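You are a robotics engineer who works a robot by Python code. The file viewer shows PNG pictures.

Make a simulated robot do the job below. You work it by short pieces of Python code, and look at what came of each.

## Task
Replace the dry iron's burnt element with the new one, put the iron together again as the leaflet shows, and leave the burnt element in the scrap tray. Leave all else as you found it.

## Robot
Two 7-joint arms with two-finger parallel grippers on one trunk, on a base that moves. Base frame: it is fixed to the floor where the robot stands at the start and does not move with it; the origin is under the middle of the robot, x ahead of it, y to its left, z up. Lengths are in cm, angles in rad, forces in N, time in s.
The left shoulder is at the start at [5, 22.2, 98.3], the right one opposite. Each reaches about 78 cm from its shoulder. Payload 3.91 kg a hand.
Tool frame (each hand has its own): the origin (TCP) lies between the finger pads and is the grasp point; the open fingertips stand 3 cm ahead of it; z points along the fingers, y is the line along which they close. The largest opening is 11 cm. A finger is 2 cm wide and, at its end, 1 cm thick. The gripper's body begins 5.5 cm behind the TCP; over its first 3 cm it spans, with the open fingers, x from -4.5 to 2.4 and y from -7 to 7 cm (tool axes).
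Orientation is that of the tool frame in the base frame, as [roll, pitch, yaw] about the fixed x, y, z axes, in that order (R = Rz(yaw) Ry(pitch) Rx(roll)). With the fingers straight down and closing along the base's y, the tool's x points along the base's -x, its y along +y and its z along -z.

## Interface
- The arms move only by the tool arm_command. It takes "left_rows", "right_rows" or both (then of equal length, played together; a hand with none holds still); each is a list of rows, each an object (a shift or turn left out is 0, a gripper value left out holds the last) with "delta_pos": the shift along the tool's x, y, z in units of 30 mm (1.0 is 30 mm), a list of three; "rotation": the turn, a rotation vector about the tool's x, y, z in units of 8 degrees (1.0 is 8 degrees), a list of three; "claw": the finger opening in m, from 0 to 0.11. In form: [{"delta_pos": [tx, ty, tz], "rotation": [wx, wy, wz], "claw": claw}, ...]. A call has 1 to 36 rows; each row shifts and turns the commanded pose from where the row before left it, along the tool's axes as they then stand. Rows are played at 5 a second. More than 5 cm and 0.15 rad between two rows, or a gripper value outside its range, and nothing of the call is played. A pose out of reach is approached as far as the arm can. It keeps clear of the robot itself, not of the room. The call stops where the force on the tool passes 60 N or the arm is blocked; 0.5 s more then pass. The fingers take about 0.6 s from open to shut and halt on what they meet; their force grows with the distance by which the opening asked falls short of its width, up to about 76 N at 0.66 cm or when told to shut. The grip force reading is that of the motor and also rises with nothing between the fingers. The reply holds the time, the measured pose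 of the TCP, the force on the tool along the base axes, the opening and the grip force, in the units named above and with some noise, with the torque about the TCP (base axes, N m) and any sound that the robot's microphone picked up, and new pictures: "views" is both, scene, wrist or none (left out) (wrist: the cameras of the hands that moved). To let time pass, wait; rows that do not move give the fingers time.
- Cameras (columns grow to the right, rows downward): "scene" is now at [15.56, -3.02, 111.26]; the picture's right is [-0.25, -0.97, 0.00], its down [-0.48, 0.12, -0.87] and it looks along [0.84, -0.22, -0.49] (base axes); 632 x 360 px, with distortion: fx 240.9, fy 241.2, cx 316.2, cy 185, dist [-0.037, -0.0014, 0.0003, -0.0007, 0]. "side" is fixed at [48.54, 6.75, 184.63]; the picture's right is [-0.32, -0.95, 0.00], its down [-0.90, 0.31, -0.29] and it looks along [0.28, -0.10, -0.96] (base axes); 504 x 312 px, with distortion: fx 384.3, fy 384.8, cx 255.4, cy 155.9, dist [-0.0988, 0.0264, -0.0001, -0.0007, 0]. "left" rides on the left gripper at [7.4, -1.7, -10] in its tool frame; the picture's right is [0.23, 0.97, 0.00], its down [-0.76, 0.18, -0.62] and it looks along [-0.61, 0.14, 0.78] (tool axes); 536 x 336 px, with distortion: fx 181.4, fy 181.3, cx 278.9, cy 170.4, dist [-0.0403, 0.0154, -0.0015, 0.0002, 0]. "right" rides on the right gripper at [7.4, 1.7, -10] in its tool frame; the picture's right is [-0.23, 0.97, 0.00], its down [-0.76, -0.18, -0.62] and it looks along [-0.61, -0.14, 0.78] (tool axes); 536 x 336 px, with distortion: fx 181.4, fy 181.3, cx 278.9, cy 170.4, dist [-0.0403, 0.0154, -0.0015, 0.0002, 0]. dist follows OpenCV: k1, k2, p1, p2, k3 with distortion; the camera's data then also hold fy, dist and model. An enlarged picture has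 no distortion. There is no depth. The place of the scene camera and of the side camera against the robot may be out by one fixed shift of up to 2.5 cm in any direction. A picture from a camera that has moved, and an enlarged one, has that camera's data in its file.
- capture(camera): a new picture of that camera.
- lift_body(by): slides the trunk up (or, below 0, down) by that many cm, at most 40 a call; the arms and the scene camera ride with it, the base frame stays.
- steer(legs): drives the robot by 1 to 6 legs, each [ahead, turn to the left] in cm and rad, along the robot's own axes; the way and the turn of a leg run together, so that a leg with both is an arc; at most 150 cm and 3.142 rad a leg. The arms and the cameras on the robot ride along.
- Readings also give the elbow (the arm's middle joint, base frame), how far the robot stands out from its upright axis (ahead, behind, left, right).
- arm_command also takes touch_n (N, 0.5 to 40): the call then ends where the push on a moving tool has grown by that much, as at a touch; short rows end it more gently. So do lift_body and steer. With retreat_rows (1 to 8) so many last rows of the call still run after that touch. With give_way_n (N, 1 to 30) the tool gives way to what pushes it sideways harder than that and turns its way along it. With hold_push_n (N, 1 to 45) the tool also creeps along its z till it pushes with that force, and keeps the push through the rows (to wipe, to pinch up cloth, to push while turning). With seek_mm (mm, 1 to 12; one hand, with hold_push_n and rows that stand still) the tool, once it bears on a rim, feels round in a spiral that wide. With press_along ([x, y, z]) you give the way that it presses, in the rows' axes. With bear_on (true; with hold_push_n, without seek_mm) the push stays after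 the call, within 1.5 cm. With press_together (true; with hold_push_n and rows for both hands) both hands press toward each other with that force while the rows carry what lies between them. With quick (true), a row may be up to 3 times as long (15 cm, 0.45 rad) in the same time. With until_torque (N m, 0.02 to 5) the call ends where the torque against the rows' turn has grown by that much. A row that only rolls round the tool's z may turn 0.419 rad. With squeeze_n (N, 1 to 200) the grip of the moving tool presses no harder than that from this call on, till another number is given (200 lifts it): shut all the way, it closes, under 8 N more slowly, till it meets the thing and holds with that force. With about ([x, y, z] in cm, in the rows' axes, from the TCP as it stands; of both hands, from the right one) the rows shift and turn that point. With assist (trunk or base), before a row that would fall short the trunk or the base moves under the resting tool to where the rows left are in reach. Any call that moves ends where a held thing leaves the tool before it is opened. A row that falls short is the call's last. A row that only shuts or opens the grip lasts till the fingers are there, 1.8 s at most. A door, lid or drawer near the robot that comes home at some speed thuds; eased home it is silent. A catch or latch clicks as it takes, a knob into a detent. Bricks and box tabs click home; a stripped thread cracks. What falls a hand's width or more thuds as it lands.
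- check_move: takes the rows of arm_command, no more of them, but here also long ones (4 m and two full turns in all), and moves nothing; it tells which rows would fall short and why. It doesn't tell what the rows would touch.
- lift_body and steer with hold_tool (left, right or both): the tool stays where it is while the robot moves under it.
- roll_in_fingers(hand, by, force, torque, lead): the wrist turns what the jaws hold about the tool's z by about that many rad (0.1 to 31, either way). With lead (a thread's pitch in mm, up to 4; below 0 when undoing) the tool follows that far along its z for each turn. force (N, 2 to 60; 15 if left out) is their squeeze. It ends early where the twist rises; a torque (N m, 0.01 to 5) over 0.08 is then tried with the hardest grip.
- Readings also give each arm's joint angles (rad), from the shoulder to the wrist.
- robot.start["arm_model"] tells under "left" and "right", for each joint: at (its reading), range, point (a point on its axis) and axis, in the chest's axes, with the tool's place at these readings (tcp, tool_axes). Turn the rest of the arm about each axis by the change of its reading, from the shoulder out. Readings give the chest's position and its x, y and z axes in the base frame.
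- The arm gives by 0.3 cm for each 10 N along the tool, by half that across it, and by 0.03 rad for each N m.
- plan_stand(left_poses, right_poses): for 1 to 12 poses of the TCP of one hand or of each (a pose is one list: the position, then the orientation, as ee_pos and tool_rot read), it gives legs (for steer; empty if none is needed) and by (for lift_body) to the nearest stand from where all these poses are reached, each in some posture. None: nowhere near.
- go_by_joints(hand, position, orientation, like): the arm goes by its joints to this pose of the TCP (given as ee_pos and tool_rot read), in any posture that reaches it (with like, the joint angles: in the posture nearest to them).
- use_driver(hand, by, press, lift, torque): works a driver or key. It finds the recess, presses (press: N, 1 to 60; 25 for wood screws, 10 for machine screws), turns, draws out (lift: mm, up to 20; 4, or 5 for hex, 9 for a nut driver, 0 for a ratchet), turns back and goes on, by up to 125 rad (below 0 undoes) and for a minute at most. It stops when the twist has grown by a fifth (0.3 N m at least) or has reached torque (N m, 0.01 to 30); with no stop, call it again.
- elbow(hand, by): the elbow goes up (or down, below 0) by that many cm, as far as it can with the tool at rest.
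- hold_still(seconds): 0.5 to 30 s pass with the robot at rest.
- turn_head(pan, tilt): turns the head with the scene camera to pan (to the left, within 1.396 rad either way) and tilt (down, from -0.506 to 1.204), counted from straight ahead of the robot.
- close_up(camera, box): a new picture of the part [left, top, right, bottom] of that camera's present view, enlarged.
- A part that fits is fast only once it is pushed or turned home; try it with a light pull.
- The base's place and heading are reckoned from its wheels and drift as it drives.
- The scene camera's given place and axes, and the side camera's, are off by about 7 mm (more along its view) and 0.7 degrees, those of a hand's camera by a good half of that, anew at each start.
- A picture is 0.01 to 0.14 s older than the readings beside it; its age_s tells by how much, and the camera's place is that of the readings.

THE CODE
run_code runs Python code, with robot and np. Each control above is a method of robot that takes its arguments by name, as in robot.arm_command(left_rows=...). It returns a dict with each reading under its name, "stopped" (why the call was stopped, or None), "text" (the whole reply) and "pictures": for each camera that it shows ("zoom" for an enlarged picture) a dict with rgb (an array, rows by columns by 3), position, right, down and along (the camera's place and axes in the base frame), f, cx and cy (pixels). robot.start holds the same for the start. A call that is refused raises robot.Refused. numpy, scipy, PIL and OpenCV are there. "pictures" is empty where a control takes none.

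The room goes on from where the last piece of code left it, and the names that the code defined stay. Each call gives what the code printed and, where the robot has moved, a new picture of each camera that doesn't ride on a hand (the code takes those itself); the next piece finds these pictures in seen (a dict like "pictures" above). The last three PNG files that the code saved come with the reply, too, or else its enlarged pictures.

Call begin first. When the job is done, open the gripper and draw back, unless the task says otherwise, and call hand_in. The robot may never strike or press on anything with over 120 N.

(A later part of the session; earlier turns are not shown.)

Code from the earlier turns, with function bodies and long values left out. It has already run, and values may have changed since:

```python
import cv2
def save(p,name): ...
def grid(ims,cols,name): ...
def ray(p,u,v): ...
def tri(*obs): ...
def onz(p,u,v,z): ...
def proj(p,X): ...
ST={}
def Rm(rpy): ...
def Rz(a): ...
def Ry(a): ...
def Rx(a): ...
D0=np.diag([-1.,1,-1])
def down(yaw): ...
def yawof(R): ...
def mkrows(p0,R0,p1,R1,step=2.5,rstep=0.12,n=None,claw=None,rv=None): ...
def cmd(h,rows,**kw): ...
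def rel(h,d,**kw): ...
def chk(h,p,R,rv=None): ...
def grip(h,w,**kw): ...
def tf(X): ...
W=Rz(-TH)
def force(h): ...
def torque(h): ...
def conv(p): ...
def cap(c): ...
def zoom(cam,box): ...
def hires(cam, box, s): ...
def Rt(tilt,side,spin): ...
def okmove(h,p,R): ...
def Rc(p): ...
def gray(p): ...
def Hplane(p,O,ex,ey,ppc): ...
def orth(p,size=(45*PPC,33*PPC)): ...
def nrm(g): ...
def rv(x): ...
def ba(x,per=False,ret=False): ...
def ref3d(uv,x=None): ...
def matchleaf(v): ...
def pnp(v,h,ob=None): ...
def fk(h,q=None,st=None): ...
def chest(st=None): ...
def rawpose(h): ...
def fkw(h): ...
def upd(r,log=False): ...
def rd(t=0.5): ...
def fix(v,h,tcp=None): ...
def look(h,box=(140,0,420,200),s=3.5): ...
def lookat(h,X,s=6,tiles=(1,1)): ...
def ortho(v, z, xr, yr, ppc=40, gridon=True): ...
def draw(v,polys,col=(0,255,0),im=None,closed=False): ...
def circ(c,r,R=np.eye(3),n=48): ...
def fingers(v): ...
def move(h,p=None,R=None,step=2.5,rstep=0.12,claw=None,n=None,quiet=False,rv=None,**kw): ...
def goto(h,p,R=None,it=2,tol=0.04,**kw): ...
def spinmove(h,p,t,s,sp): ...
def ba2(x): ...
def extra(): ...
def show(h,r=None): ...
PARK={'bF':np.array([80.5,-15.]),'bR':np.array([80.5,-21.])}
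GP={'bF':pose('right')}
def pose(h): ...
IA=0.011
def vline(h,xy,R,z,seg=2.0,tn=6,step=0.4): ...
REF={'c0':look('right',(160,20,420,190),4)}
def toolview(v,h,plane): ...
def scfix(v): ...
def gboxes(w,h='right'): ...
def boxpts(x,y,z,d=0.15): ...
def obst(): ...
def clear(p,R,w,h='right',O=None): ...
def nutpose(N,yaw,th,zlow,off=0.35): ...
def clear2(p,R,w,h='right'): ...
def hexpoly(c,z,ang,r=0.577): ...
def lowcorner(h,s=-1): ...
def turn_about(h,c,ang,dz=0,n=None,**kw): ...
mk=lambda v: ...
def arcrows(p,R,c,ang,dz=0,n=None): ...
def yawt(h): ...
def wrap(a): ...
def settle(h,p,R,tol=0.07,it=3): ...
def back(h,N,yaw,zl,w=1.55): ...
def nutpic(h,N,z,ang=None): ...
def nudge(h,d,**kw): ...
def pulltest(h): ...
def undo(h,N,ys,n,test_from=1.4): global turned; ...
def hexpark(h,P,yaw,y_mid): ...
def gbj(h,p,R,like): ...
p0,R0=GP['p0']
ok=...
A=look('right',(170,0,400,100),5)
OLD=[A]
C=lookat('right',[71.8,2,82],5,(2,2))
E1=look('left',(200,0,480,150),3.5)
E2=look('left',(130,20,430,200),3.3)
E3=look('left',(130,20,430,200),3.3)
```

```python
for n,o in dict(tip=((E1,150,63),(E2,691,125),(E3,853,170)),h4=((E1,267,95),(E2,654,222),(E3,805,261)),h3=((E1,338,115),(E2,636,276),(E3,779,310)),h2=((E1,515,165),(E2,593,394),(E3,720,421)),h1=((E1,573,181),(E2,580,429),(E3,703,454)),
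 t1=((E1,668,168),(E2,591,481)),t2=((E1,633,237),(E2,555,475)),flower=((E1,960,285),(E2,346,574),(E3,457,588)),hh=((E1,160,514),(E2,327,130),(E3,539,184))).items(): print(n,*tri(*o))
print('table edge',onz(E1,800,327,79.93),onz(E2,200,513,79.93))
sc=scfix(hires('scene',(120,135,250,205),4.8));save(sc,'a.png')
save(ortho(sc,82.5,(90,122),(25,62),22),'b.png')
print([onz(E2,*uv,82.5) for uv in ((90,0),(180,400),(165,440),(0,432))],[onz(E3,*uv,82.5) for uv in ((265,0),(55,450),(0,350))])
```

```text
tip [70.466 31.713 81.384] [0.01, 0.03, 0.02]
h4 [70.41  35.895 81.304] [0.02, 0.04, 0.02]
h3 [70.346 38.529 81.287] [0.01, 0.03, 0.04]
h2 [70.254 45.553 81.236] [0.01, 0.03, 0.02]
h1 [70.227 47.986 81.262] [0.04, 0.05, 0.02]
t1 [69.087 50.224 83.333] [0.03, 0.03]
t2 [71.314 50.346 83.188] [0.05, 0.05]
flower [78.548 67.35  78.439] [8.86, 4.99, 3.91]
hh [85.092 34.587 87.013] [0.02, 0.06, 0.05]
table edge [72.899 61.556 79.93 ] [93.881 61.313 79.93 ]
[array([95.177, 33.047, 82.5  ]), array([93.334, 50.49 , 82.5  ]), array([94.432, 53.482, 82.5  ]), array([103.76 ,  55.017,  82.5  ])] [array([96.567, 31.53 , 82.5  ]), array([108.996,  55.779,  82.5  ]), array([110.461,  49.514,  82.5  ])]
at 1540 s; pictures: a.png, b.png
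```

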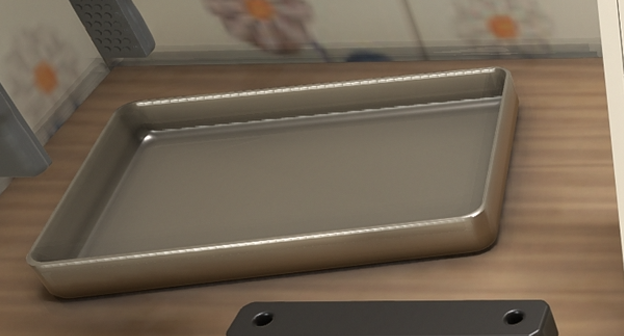

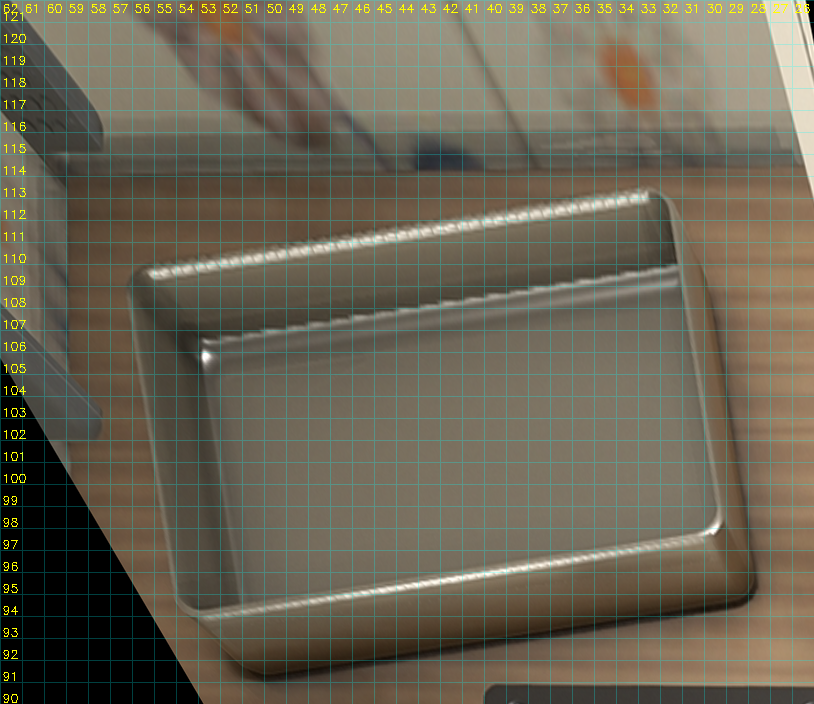

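```python
print('wall',tri((E2,346,574),(E3,457,588)))
def blockpose(c,z,yaw=np.pi,th=-0.7):
    # c: xy of the lowest finger corner line's middle
    R=Rz(yaw)@Ry(-th)@D0
    return np.array([c[0],c[1],z])-R@np.array([-1.0,0,3.0]),R
pB,RB=blockpose([70.0,6.99],81.3,np.pi+IA);print(pB,RB[:,2],clear(pB,RB,1.7,'left')[0])
goto('left',[72,18,108],down(0),it=0,claw=1.8)
q=np.array(ST['left_joint angles']);print(q)
like=q.copy();like[4]-=np.pi;like[5]*=-1
try: gbj('left',[72,18,108],down(np.pi),like)
except robot.Refused as e: print('refused',e)
def chkpath(h,wps):
    p,R=pose(h);rows=[]
    for p1,R1 in wps: rows+=mkrows(p,R,np.array(p1,float),R1,step=8,rstep=0.3);p,R=np.array(p1,float),R1
    print(len(rows),robot.check_move(**{h+'_rows':rows})['text'])
pT,RT_=blockpose([100.8,50.5],80.5,np.pi+0.15)
chkpath('left',[(pB+[0,0,15],RB),(pB,RB),(pB+[0,0,15],RB),([84,38,99],RT_),(pT+[0,0,10],RT_),(pT,RT_)]);print(ST['chest position'])
```

```text
wall (array([83.112, 62.485, 82.351]), [0.11, 0.11])
[68.832  6.977 84.239] [ 0.644  0.007 -0.765] 0.05715358911395624
left p [ 72.    17.9  107.96] yaw 0.002 z [0.007 0.   ] F [-0.3  0.2 -0.2] T [ 0.   -0.01  0.  ] w 1.78 g 0.1 el [ 61.  44. 120.] q7 1.23
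[ 1.606  0.742 -1.337  1.946  1.684 -1.798  1.23 ]
left p [ 71.92  18.08 107.96] yaw -3.136 z [0.002 0.004] F [ 0.2 -0.1  0.2] T [ 0.05 -0.03  0.  ] w 1.78 g 0.1 el [ 61.  44. 120.] q7 1.229
[1.602, 0.74, -1.335, 1.939, -1.456, 1.805, 1.229]
17 left hand would fall short: row 17 (row 17: the arm is stretched; short by 2.0 cm and 0.0 rad; the last pose is in reach with the trunk moved by -5.0 cm; with assist the robot looks for a place from which the rows are in reach)
[31.9, -3.95, 119.01]
at 1550 s; pictures: scene, side
```

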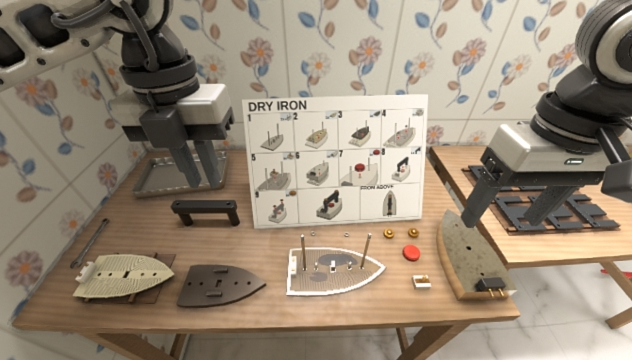

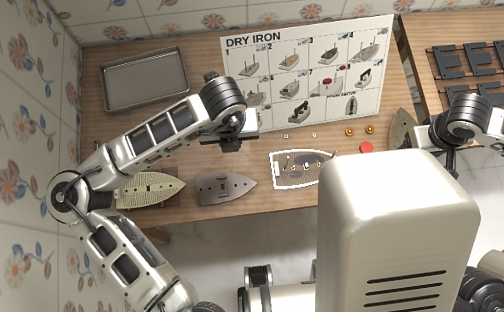

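```python
for x in(69.7,69.85,70.0): print(x,clear(*blockpose([x,6.99],81.3,np.pi+IA),1.6,'left')[0])
pB,RB=blockpose([69.8,7.0],81.3,np.pi+IA)
goto('left',pB+[0,0,15],RB,it=0)
goto('left',pB+[0,0,4],RB,it=1,step=1,touch_n=4)
v=look('left',(170,20,450,170),4);save(draw(v,fingers(v)),'a.png');save(ortho(v,82.62,(67,77),(2,11),80),'b.png')
```

```text
69.7 0.29979444210110856
69.85 0.1877219842619141
70.0 0.10123820243013643
left p [68.75  7.02 99.26] yaw -3.129 z [0.645 0.004] F [-0.4  0.3  0.2] T [ 0.02  0.01 -0.01] w 1.78 g 0.0 el [ 66.  34. 116.] q7 1.93
left p [68.54  7.02 88.09] yaw -3.132 z [0.644 0.003] F [ 0.4  0.2 -0. ] T [-0.02 -0.01  0.01] w 1.78 g 0.0 el [ 65.  33. 110.] q7 2.005
at 1558 s; pictures: scene, side, a.png, b.png
```

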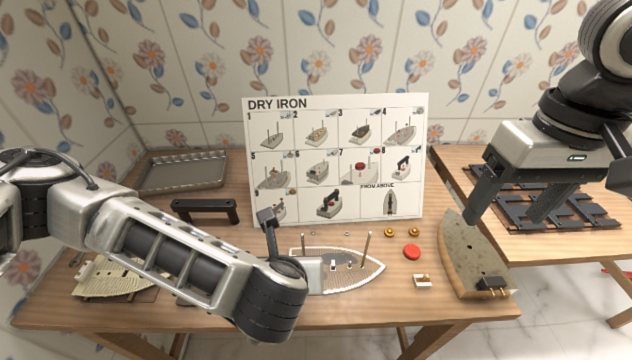

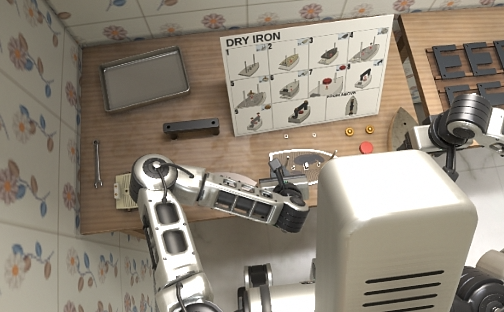

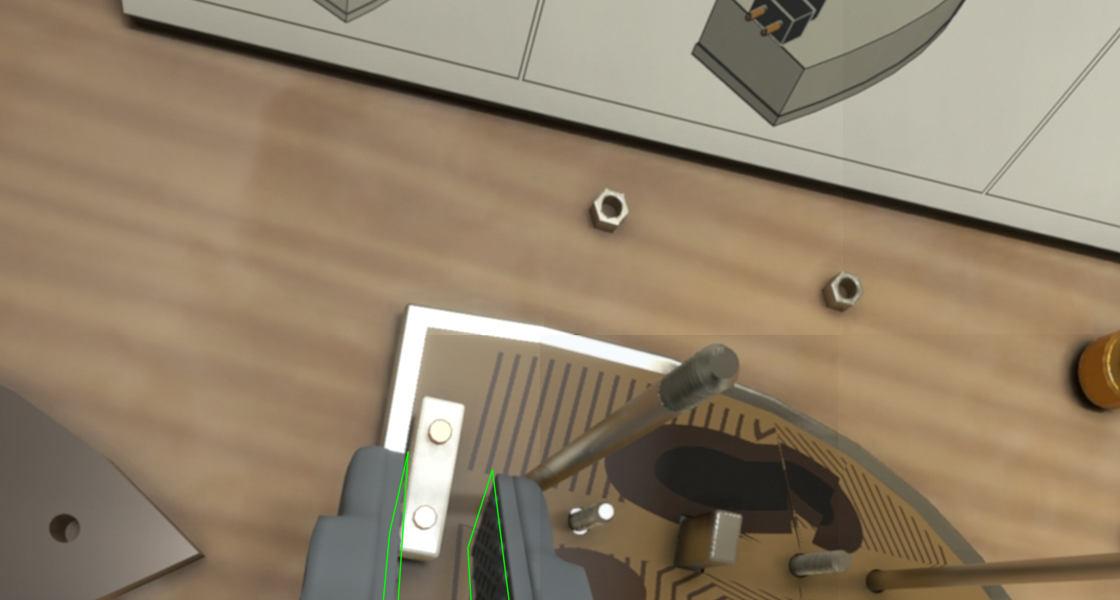

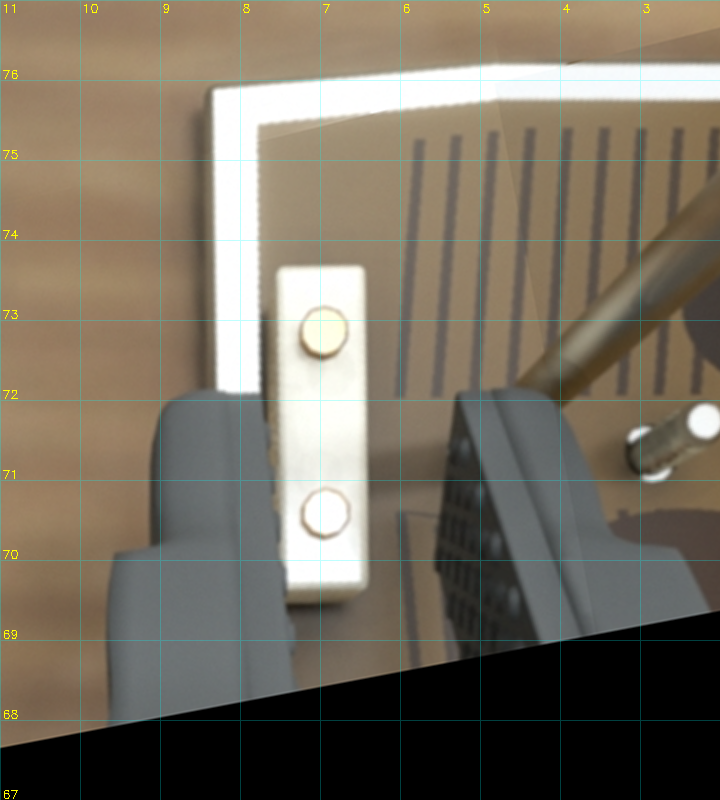

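```python
pB,RB=blockpose([69.85,7.02],81.35,np.pi+IA)
r=move('left',pB,RB,step=0.25,touch_n=3);rd();print(lowcorner('left'))
if not r['stopped']:
    settle('left',pB,RB,tol=0.07)
    grip('left',0,squeeze_n=50);rd();show('left')
    GP['e0']=pose('left');REF['e0']=look('left',(210,70,490,200),5)
    for i in range(4):
        r=nudge('left',[0,0,0.3],touch_n=6);show('left')
        if r['stopped']: break
    v=look('left',(210,70,490,200),5);grid([REF['e0']['rgb'],v['rgb']],1,'a.png')
```

```text
left p [68.71  7.2  84.1 ] yaw -3.131 z [0.645 0.005] F [0.8 0.8 0.7] T [ 0.01  0.   -0.01] w 1.78 g 0.1 el [ 64.  33. 108.] q7 2.037
[69.864  7.194 81.16 ]
left p [68.69  7.03 84.36] yaw -3.138 z [0.645 0.01 ] F [-0.2  0.1  0.1] T [-0.01 -0.02  0.03] w 0.99 g 45.5 el [ 64.  33. 108.] q7 2.032
left p [68.69  7.03 84.36] yaw -3.137 z [0.645 0.011] F [-0.2  0.1  0.5] T [-0.01 -0.02  0.02] w 0.99 g 45.6 el [ 64.  33. 108.] q7 2.032
left p [68.65  7.   84.61] yaw -3.140 z [0.642 0.011] F [-0.1 -0.1 -0.4] T [ 0.04  0.04 -0.02] w 0.99 g 46.0 el [ 65.  33. 109.] q7 2.028
left p [68.73  7.01 84.98] yaw -3.140 z [0.643 0.011] F [-0.7 -0.4 -0.3] T [ 0.05  0.01 -0.01] w 0.99 g 46.0 el [ 64.  33. 109.] q7 2.023
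left p [68.73  6.85 85.21] yaw -3.139 z [0.642 0.01 ] F [-0.2 -0.1 -0.6] T [0.04 0.02 0.01] w 0.99 g 45.8 el [ 65.  33. 109.] q7 2.021
left p [68.78  6.96 85.57] yaw -3.138 z [0.644 0.012] F [ 0.2  0.2 -0.8] T [0.03 0.01 0.  ] w 0.99 g 45.7 el [ 64.  33. 109.] q7 2.018
at 1570 s; pictures: scene, side, a.png
```

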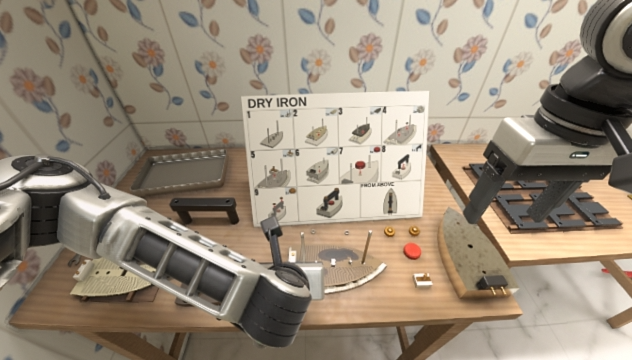

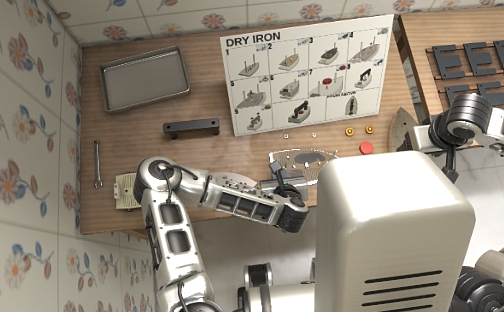

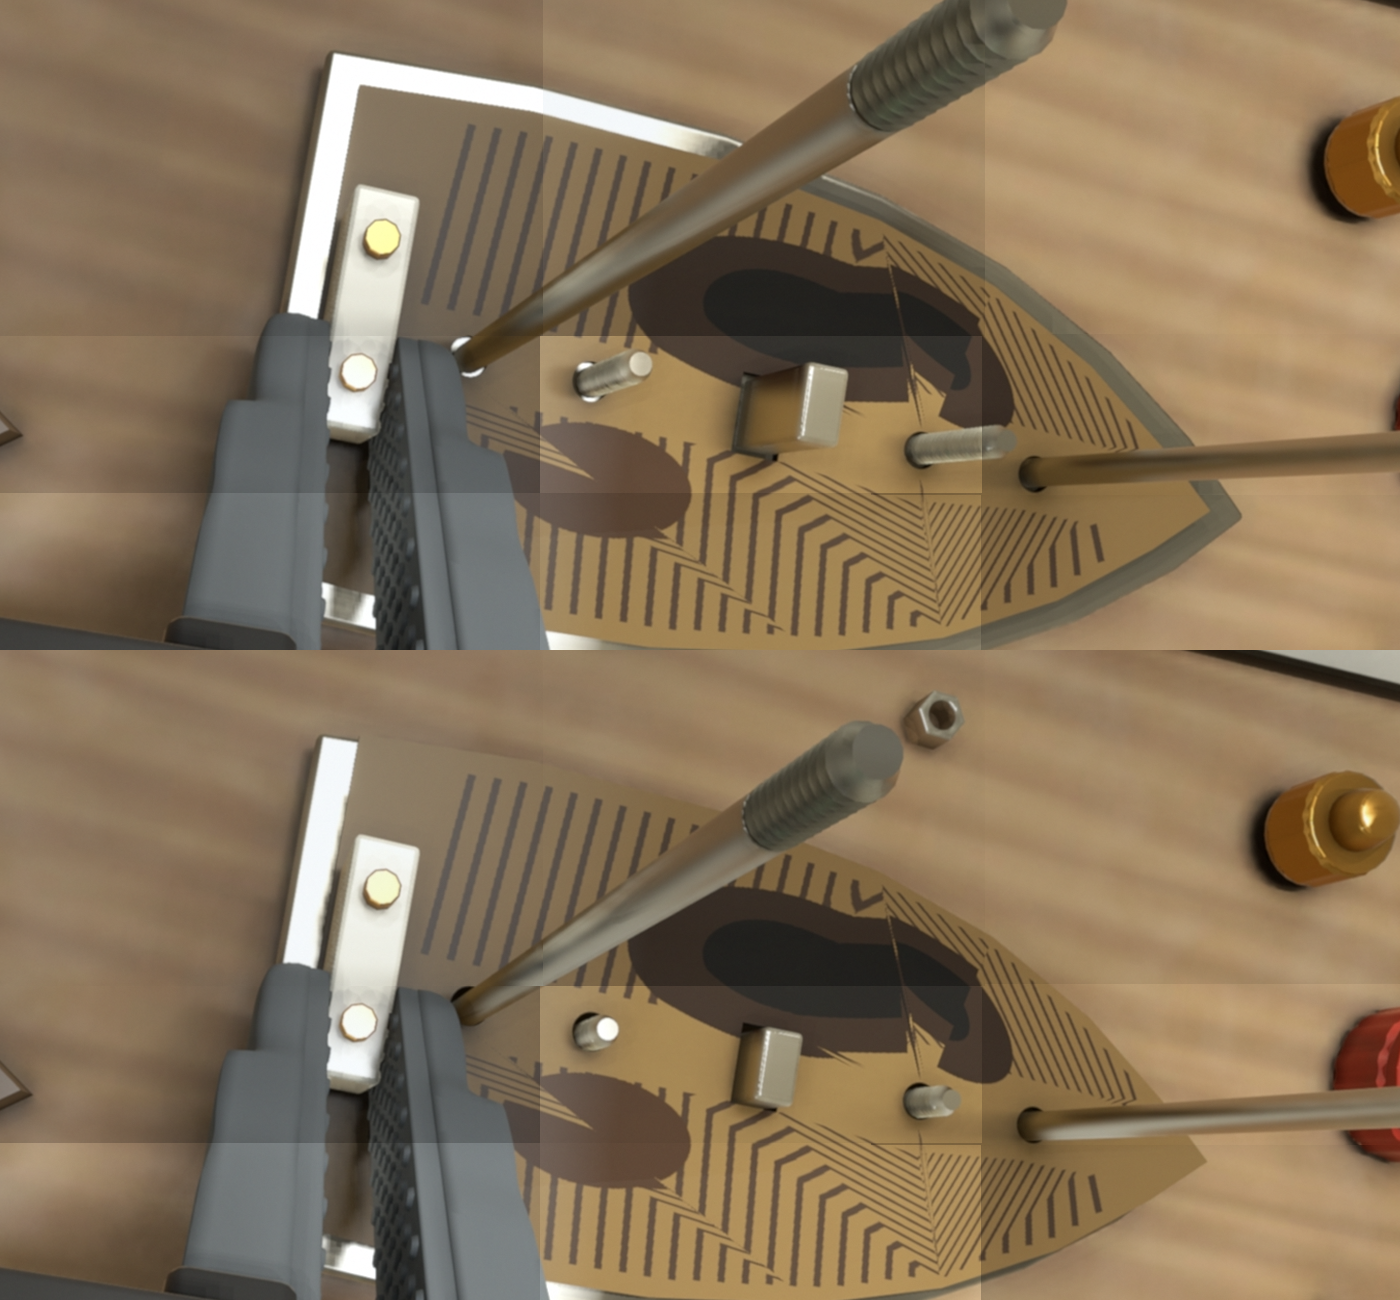

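```python
p0,R0=GP['e0']
ok=vline('left',p0[:2],R0,95.7,seg=2.0,tn=4)
REF['e1']=look('left',(210,70,490,200),5)
if ok: ok=vline('left',p0[:2],R0,98.2,seg=2.6,tn=4)
v=look('left',(210,70,490,200),5);grid([REF['e1']['rgb'],v['rgb']],1,'a.png')
save(zoom('scene',[270,165,400,305]),'c.png')
```

```text
left p [68.64  7.04 87.46] yaw -3.140 z [0.643 0.012] F [-0.3  0.3 -1.1] T [ 0.02  0.02 -0.01] w 0.99 g 45.5 el [ 65.  33. 110.] q7 2.002
left p [68.75  7.02 89.46] yaw -3.133 z [0.642 0.006] F [-0.3 -0.2 -0.4] T [0.02 0.   0.  ] w 0.99 g 45.9 el [ 65.  34. 111.] q7 1.995
left p [68.61  6.92 91.46] yaw -3.134 z [0.648 0.006] F [ 0.2 -0.1 -0.6] T [0.03 0.03 0.  ] w 0.99 g 45.2 el [ 65.  34. 112.] q7 1.984
left p [68.72  7.08 93.57] yaw -3.140 z [0.648 0.015] F [ 0.  -0.  -0.6] T [0.03 0.03 0.01] w 0.99 g 46.1 el [ 65.  34. 113.] q7 1.962
left p [68.77  6.96 95.58] yaw -3.140 z [0.642 0.013] F [-0.  -0.5 -0.5] T [0.03 0.03 0.02] w 0.99 g 45.6 el [ 66.  34. 114.] q7 1.951
left p [68.6   7.08 98.14] yaw -3.134 z [0.646 0.008] F [-0.2 -0.1 -0.5] T [0.04 0.01 0.02] w 0.99 g 45.5 el [ 66.  34. 118.] q7 1.991
at 1583 s; pictures: scene, side, a.png, c.png
```

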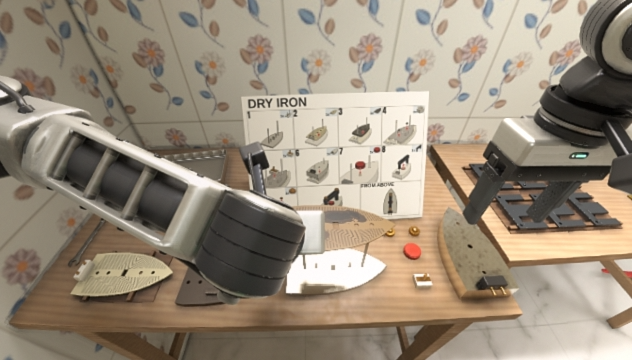

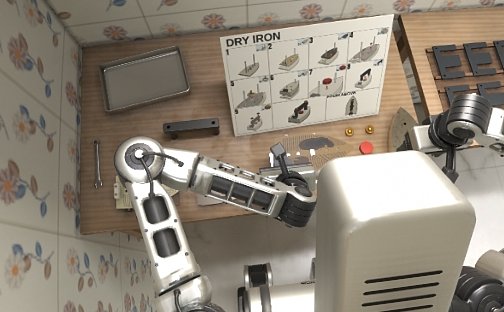

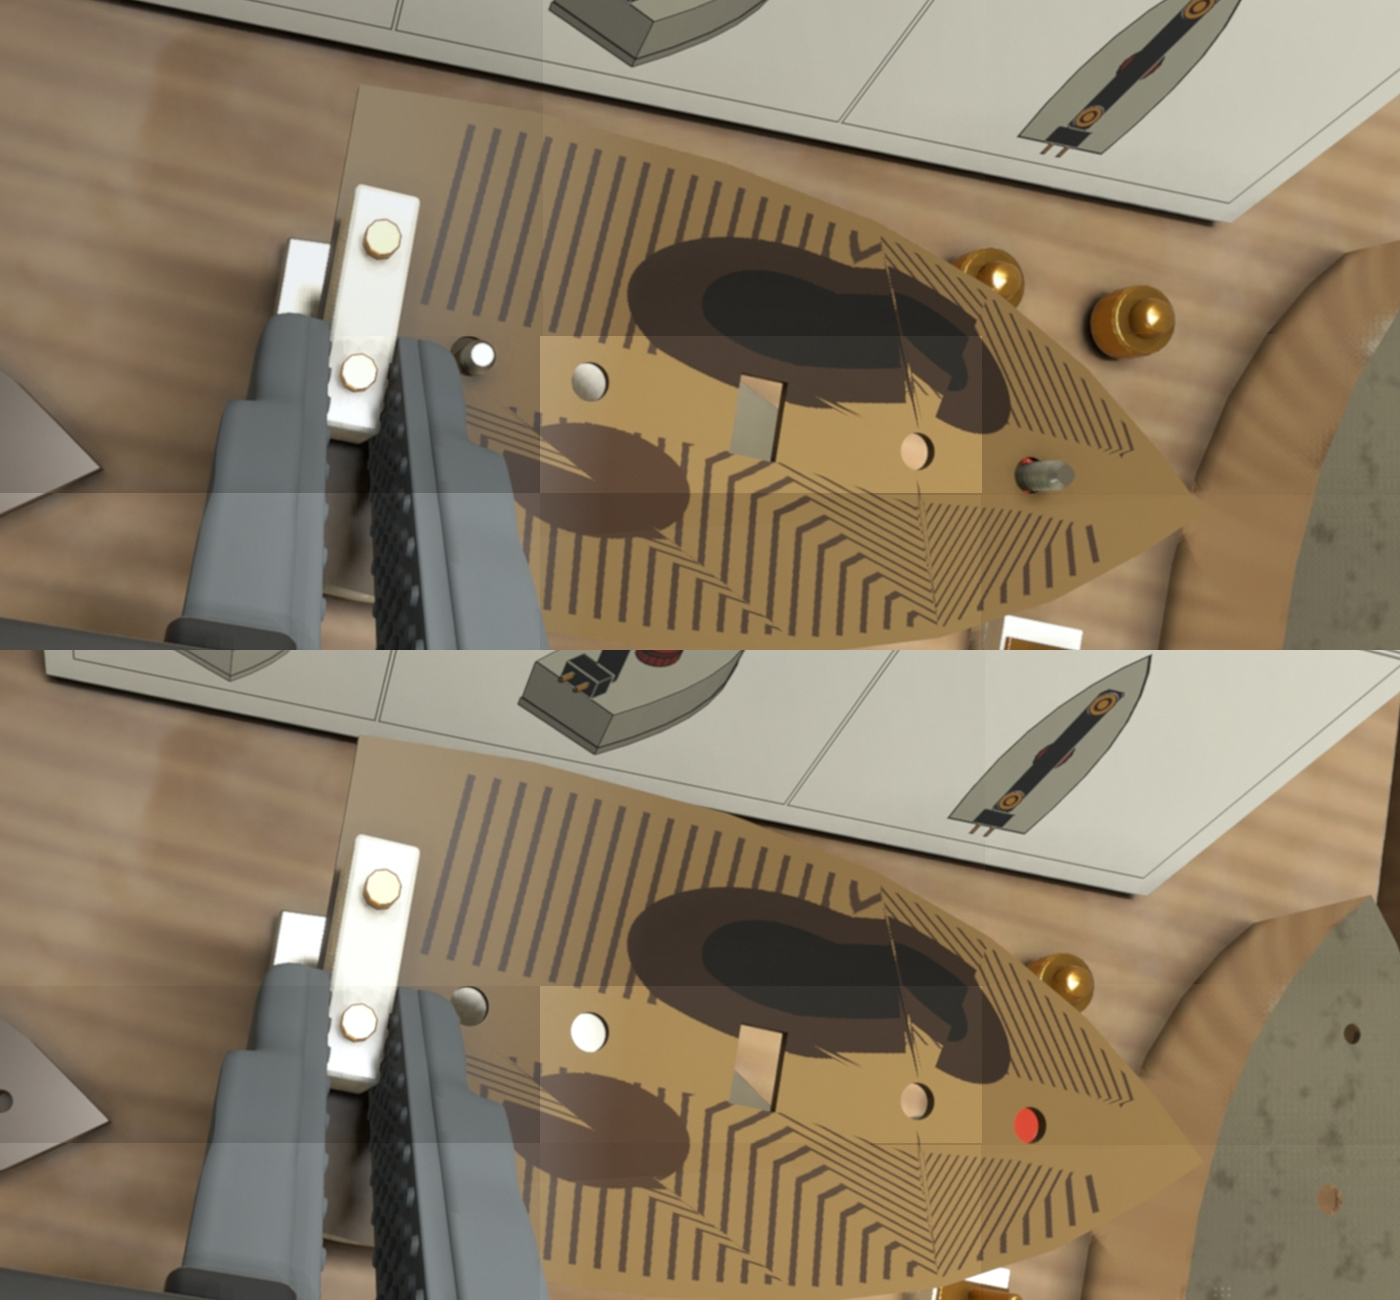

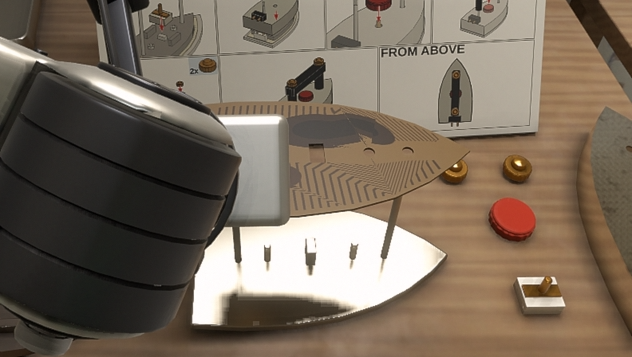

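```python
goto('left',[72,22,99],R0,it=0,step=2)
goto('left',[80,44,99],R0,it=0,step=2)
upd(robot.lift_body(by=-8,hold_tool='both'));rd();show('left');show('right');print(ST['chest position'])
RTr=Rz(0.15)@R0
chkpath('left',[([98.3,50.4,93],RTr),([98.3,50.4,83.3],RTr)])
goto('left',[98.3,50.4,93],RTr,it=1,step=1.5)
v=look('left',(150,20,530,220),2.8);save(v,'a.png');save(zoom('scene',[90,110,250,210]),'c.png')
```

```text
left p [71.87 22.12 98.89] yaw -3.128 z [0.645 0.016] F [ 0.  -0.3 -0.6] T [0.04 0.06 0.02] w 0.99 g 45.8 el [ 54.  50. 119.] q7 1.6
left p [80.16 43.88 99.03] yaw 3.140 z [0.643 0.016] F [ 0.3 -0.2 -0.3] T [ 0.03  0.03 -0.02] w 0.99 g 46.2 el [ 42.  54. 118.] q7 0.674
left p [80.21 43.97 99.12] yaw 3.140 z [0.643 0.016] F [-0.3 -0.1 -0.4] T [0.01 0.   0.02] w 0.99 g 45.7 el [ 41.  55. 111.] q7 0.552
right p [ 66.02 -22.07 106.03] yaw 0.004 z [0.004 0.   ] F [ 0.  -0.2 -0.2] T [-0.07  0.02  0.04] w 7.98 g 0.1 el [ 50. -45. 117.] q7 1.031
[31.86, -3.8, 110.36]
5 every row is in reach
left p [98.33 50.4  93.02] yaw -2.984 z [0.635 0.106] F [-0.2 -0.2 -0.9] T [ 0.01  0.02 -0.01] w 0.99 g 45.6 el [ 57.  47. 111.] q7 0.264
at 1596 s; pictures: scene, side, a.png, c.png
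```

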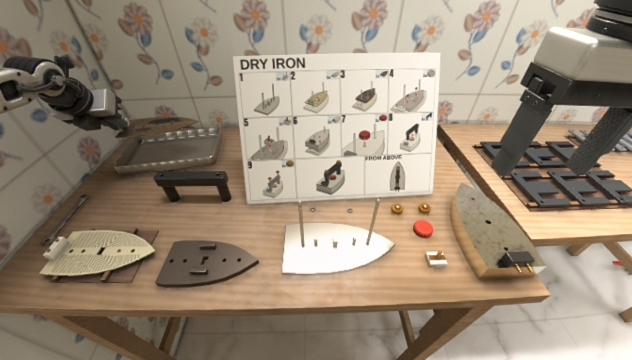

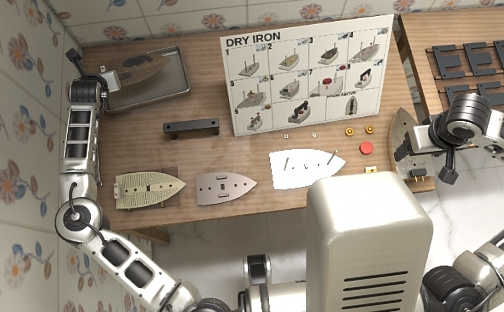

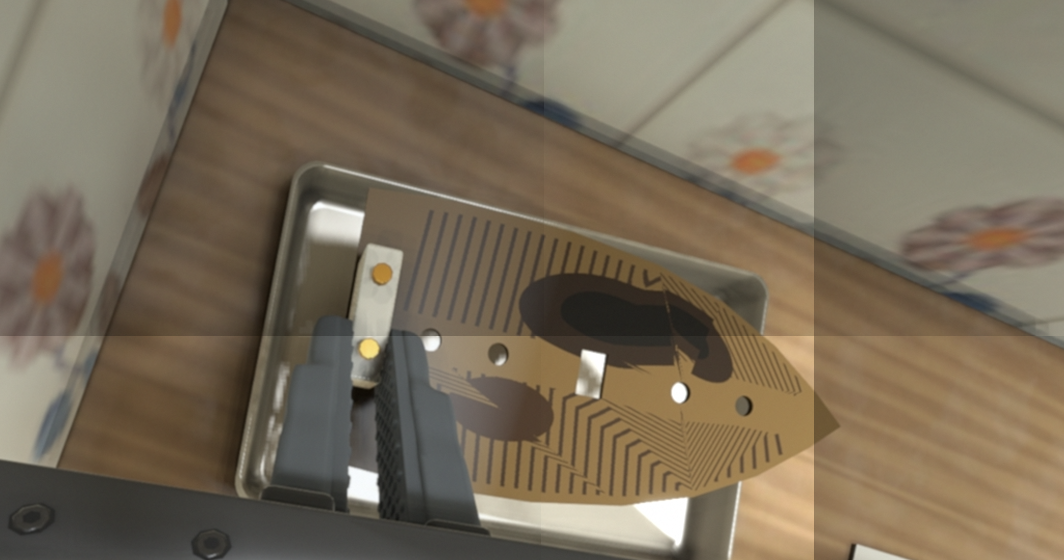

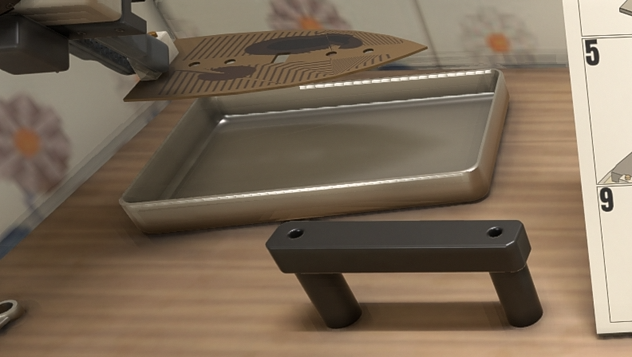

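```python
r=move('left',[98.3,50.4,87],RTr,step=0.5,touch_n=3);rd()
v=look('left',(150,20,530,220),2.8);a=v['rgb']
if not r['stopped']:
    r=rel('left',[0,0,-3.8],step=0.12,touch_n=2.5);rd();show('left')
v=look('left',(150,20,530,220),2.8);grid([a,v['rgb']],1,'a.png')
```

```text
left p [98.34 50.32 86.95] yaw -2.984 z [0.635 0.107] F [-0.3 -0.3 -0.6] T [0.02 0.   0.02] w 0.99 g 46.3 el [ 59.  46. 108.] q7 0.258
left p [98.26 50.31 83.89] yaw -2.980 z [0.636 0.103] F [0.4 1.3 0. ] T [-0.07 -0.01 -0.01] w 0.99 g 46.0 el [ 59.  46. 107.] q7 0.234 STOP stopped in row 27 (left hand): the force on the tool changed by as much as was asked; the commanded pose now l
left p [98.29 50.25 83.99] yaw -2.983 z [0.639 0.104] F [-0.  -0.1  0.6] T [-0.2  -0.08  0.01] w 0.99 g 45.7 el [ 59.  46. 107.] q7 0.246
at 1606 s; pictures: scene, side, a.png
```

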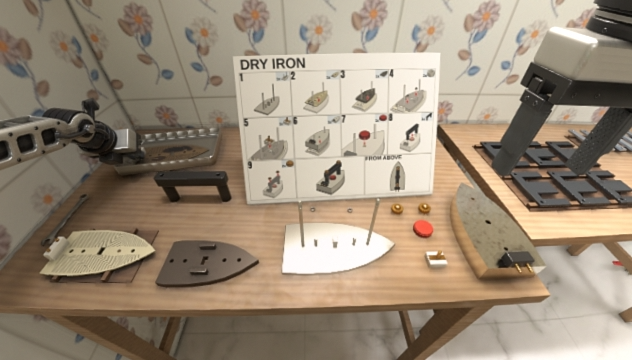

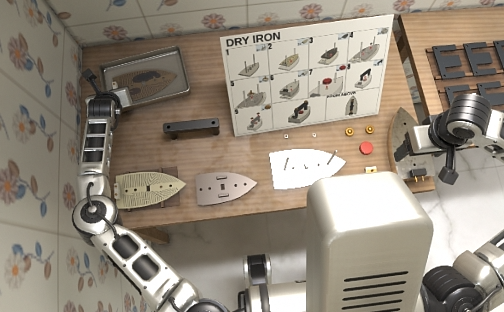

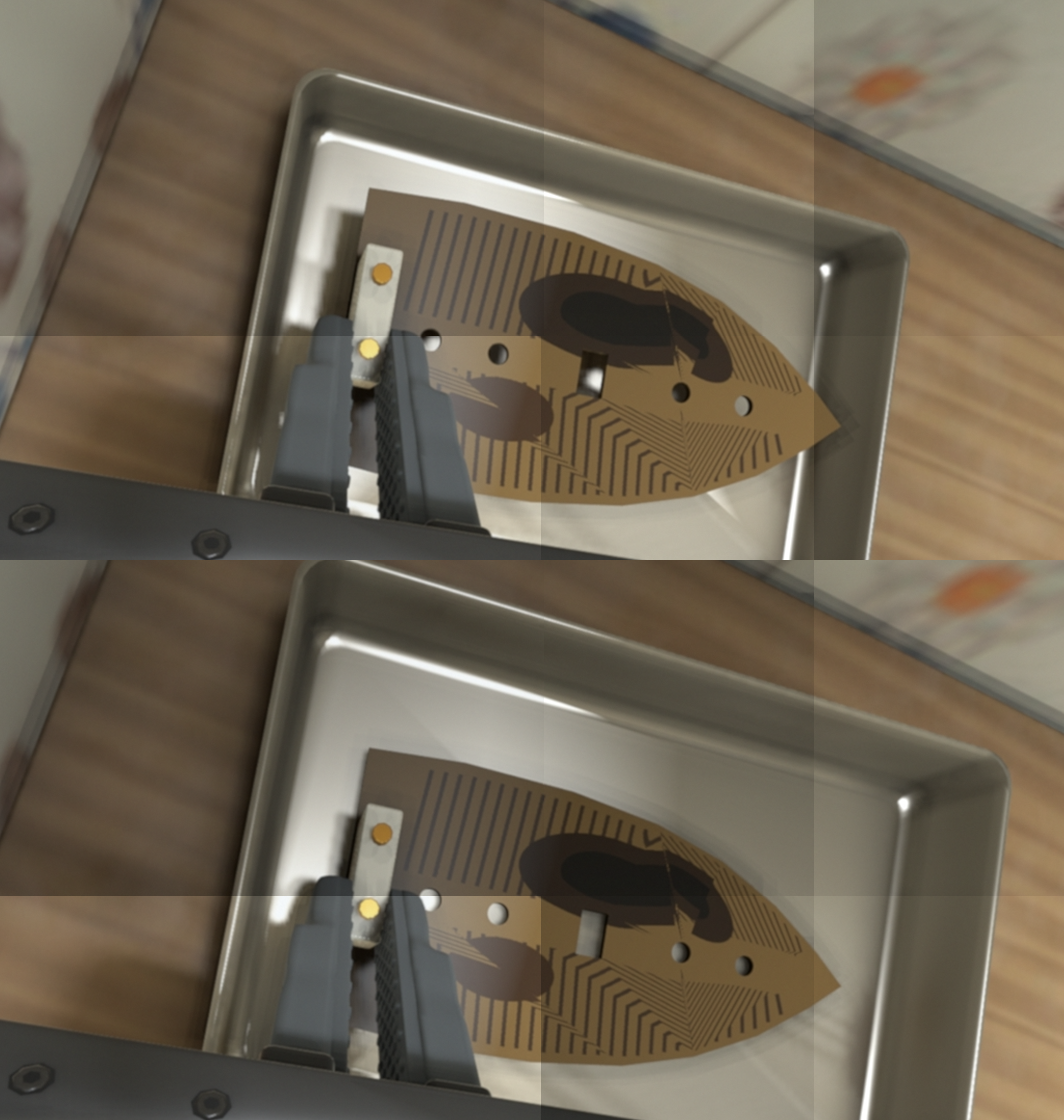

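```python
grip('left',1.9);rd()
rel('left',[0,0,3],step=0.5);rel('left',[0,0,8]);rd()
v=look('left',(150,20,530,220),2.8);save(v,'a.png')
goto('left',[90,49,95],RB,it=0)
upd(robot.lift_body(by=8,hold_tool='both'));rd();show('left')
upd(robot.elbow(hand='left',by=-10));rd();show('left')
for x in(82,74,67.2):
    goto('left',[x,50.3,94],RB,it=0)
    el=W@np.array(ST['left_elbow'])
    if el[1]>52.5: upd(robot.elbow(hand='left',by=-6));rd();show('left')
print(ST['stands out'],ST['chest position'])
```

```text
left p [98.29 50.2  83.91] yaw -2.989 z [0.635 0.11 ] F [0.  0.1 0.1] T [0.01 0.03 0.02] w 1.91 g 0.0 el [ 59.  46. 107.] q7 0.251
left p [98.29 50.31 86.87] yaw -2.987 z [0.634 0.111] F [ 0.6  0.5 -1.5] T [-0.03  0.    0.01] w 1.91 g 0.0 el [ 58.  47. 108.] q7 0.267
left p [98.38 50.3  95.08] yaw -2.989 z [0.634 0.111] F [-0.6 -0.1 -0.4] T [-0.01 -0.01 -0.04] w 1.91 g 0.0 el [ 58.  47. 111.] q7 0.255
left p [89.81 48.97 94.77] yaw -3.131 z [0.646 0.007] F [ 0.3  0.2 -0.2] T [ 0.01 -0.01  0.02] w 1.91 g 0.0 el [ 49.  53. 111.] q7 0.29
left p [89.83 49.   94.81] yaw -3.132 z [0.646 0.007] F [0.2 0.1 0.2] T [ 0.03 -0.    0.01] w 1.91 g 0.0 el [ 50.  52. 118.] q7 0.347
left p [89.72 48.93 94.77] yaw -3.131 z [0.646 0.007] F [ 0.1 -0.1 -0. ] T [0.01 0.01 0.  ] w 1.91 g 0.0 el [ 49.  51. 108.] q7 0.168
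left p [81.91 50.32 94.04] yaw -3.124 z [0.641 0.003] F [ 0.  -0.1 -0.1] T [-0.05 -0.01 -0.02] w 1.91 g 0.1 el [ 41.  54. 113.] q7 0.314
left p [81.99 50.34 94.13] yaw -3.125 z [0.64  0.003] F [ 0.2 -0.4 -0. ] T [ 0.02  0.01 -0.03] w 1.91 g 0.0 el [ 41.  53. 107.] q7 0.192
left p [74.04 50.48 93.84] yaw -3.135 z [0.641 0.009] F [-0.4 -0.   0. ] T [-0.01 -0.03  0.  ] w 1.91 g 0.1 el [ 33.  53. 107.] q7 0.192
left p [74.04 50.49 93.79] yaw -3.135 z [0.641 0.009] F [ 0.  -0.  -0.3] T [-0.02 -0.   -0.04] w 1.91 g 0.1 el [ 34.  49. 101.] q7 0.031
left p [67.18 50.12 93.94] yaw -3.132 z [0.65  0.011] F [-0.  -0.2 -0. ] T [0.01 0.02 0.02] w 1.91 g 0.1 el [27. 47. 99.] q7 -0.059
[38.8, 29.3, 53.0, 54.9] [31.99, -3.88, 118.32]
at 1626 s; pictures: scene, side, a.png
```

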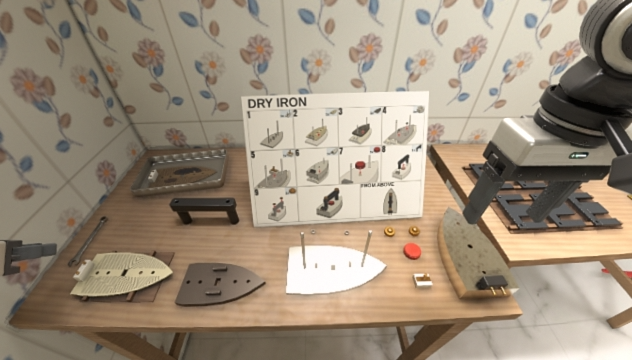

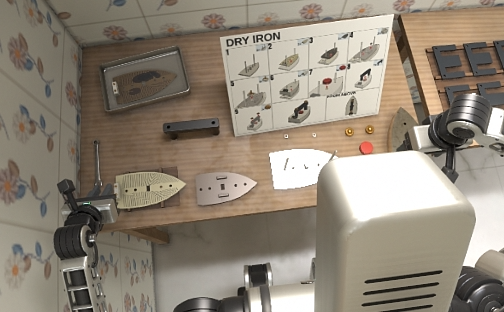

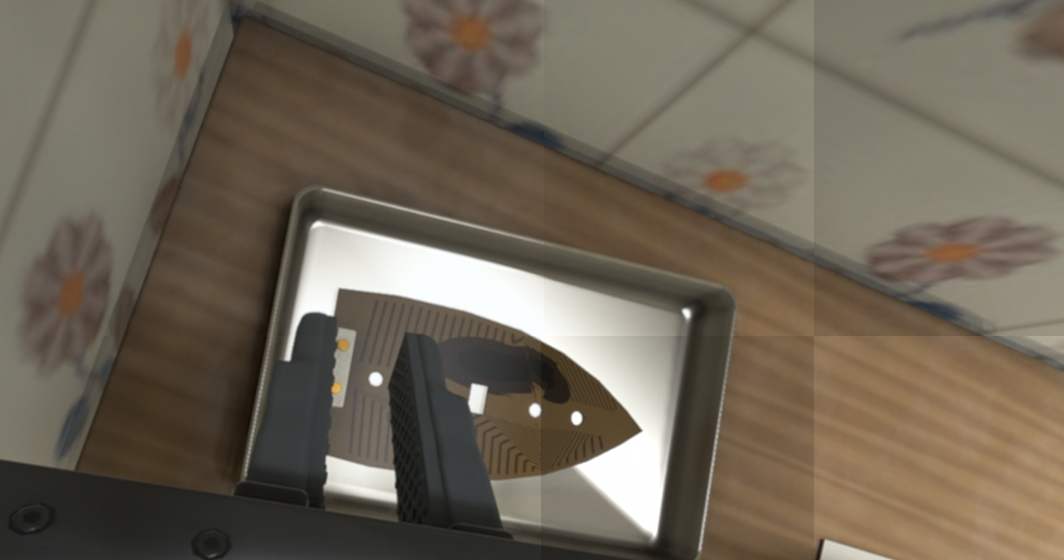

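```python
RN=Rz(0.015)@Rz(np.pi)@Ry(0.7)@D0
goto('left',[67.2,50.3,88.5],RN,it=1,step=1,touch_n=4)
v=look('left',(210,70,490,200),5);save(ortho(v,82.96,(66,75),(46,54),80),'b.png');save(ortho(v,81.27,(65,76),(31,52),55),'a.png')
```

```text
left p [67.13 50.34 88.56] yaw -3.129 z [0.64  0.005] F [-0.3 -0.5 -0.2] T [-0.01 -0.    0.03] w 1.91 g 0.0 el [27. 45. 99.] q7 -0.136
at 1630 s; pictures: scene, side, b.png, a.png
```

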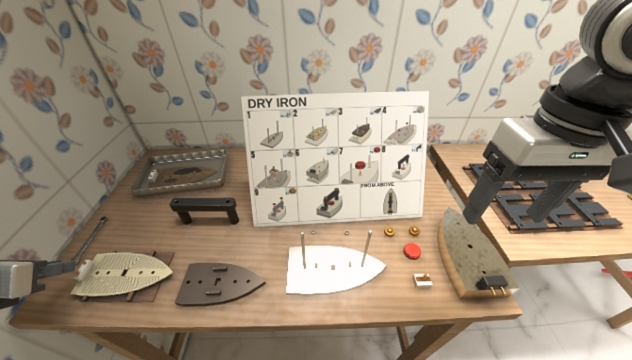

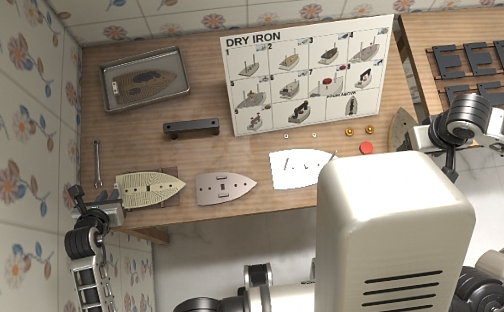

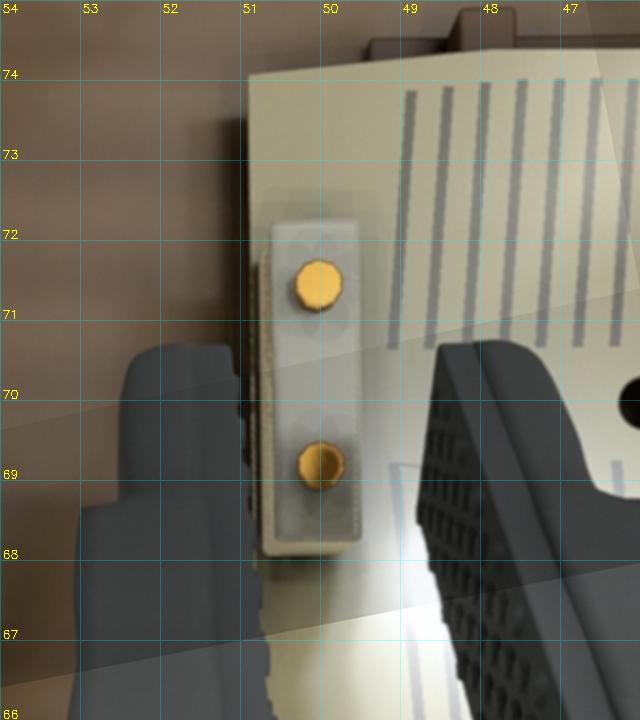

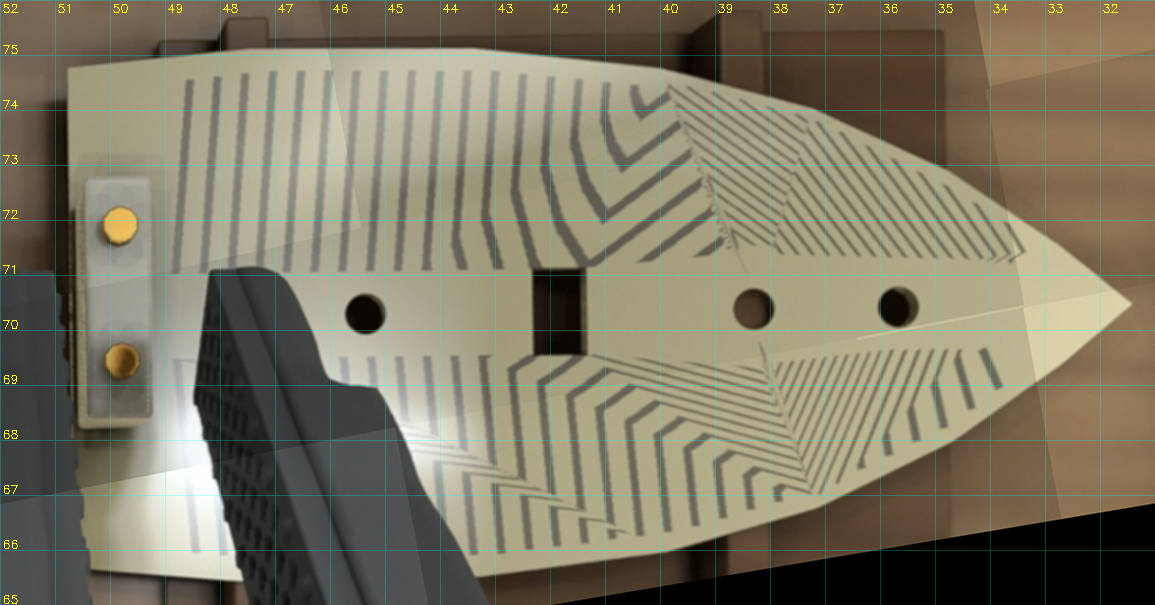

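```python
RN=Rz(0.013)@Rz(np.pi)@Ry(0.7)@D0
pN=np.array([67.22,50.08,84.72])
goto('left',pN+[0,0,2.5],RN,it=1,step=1)
r=move('left',pN,RN,step=0.25,touch_n=2.5);rd()
settle('left',pN,RN,tol=0.06);show('left')
grip('left',0,squeeze_n=50);rd();show('left')
GP['n0']=pose('left');n0=look('left',(210,70,490,200),5)
nudge('left',[0,0,1.0],touch_n=5);show('left')
rel('left',[0,0,5],step=1);rd()
n1=look('left',(210,70,490,200),5)
mix=cv2.addWeighted(n1['rgb'],0.5,REF['e1']['rgb'],0.5,0)
grid([n1['rgb'],mix],1,'a.png')
```

```text
left p [67.2  50.04 87.25] yaw -3.135 z [0.639 0.013] F [-0.  -0.3 -0. ] T [-0.01  0.02 -0.02] w 1.91 g 0.1 el [27. 45. 98.] q7 -0.141
left p [67.23 50.02 84.54] yaw -3.126 z [0.645 0.001] F [-0.1  0.4 -0.3] T [-0.    0.02  0.  ] w 1.91 g 0.0 el [27. 44. 97.] q7 -0.192
left p [67.22 50.04 84.72] yaw -3.133 z [0.644 0.008] F [ 0.5 -0.2 -0.1] T [-0.01  0.01 -0.02] w 1.91 g 0.1 el [27. 44. 98.] q7 -0.185
left p [67.22 50.04 84.72] yaw -3.133 z [0.644 0.008] F [-0.1  0.3 -0.2] T [-0.03 -0.04  0.02] w 0.98 g 45.1 el [27. 44. 98.] q7 -0.185
left p [67.22 50.04 84.72] yaw -3.133 z [0.644 0.008] F [ 0.3 -0.   0.1] T [0.03 0.03 0.  ] w 0.98 g 45.6 el [27. 44. 98.] q7 -0.185
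left p [67.22 50.08 85.72] yaw -3.133 z [0.644 0.008] F [ 0.3  0.1 -1. ] T [ 0.04 -0.02  0.  ] w 0.98 g 45.1 el [27. 44. 98.] q7 -0.171
left p [67.09 50.02 90.75] yaw -3.133 z [0.642 0.008] F [ 0.1 -0.6 -0.5] T [0.03 0.03 0.  ] w 0.98 g 45.2 el [27. 45. 99.] q7 -0.096
at 1642 s; pictures: scene, side, a.png
```

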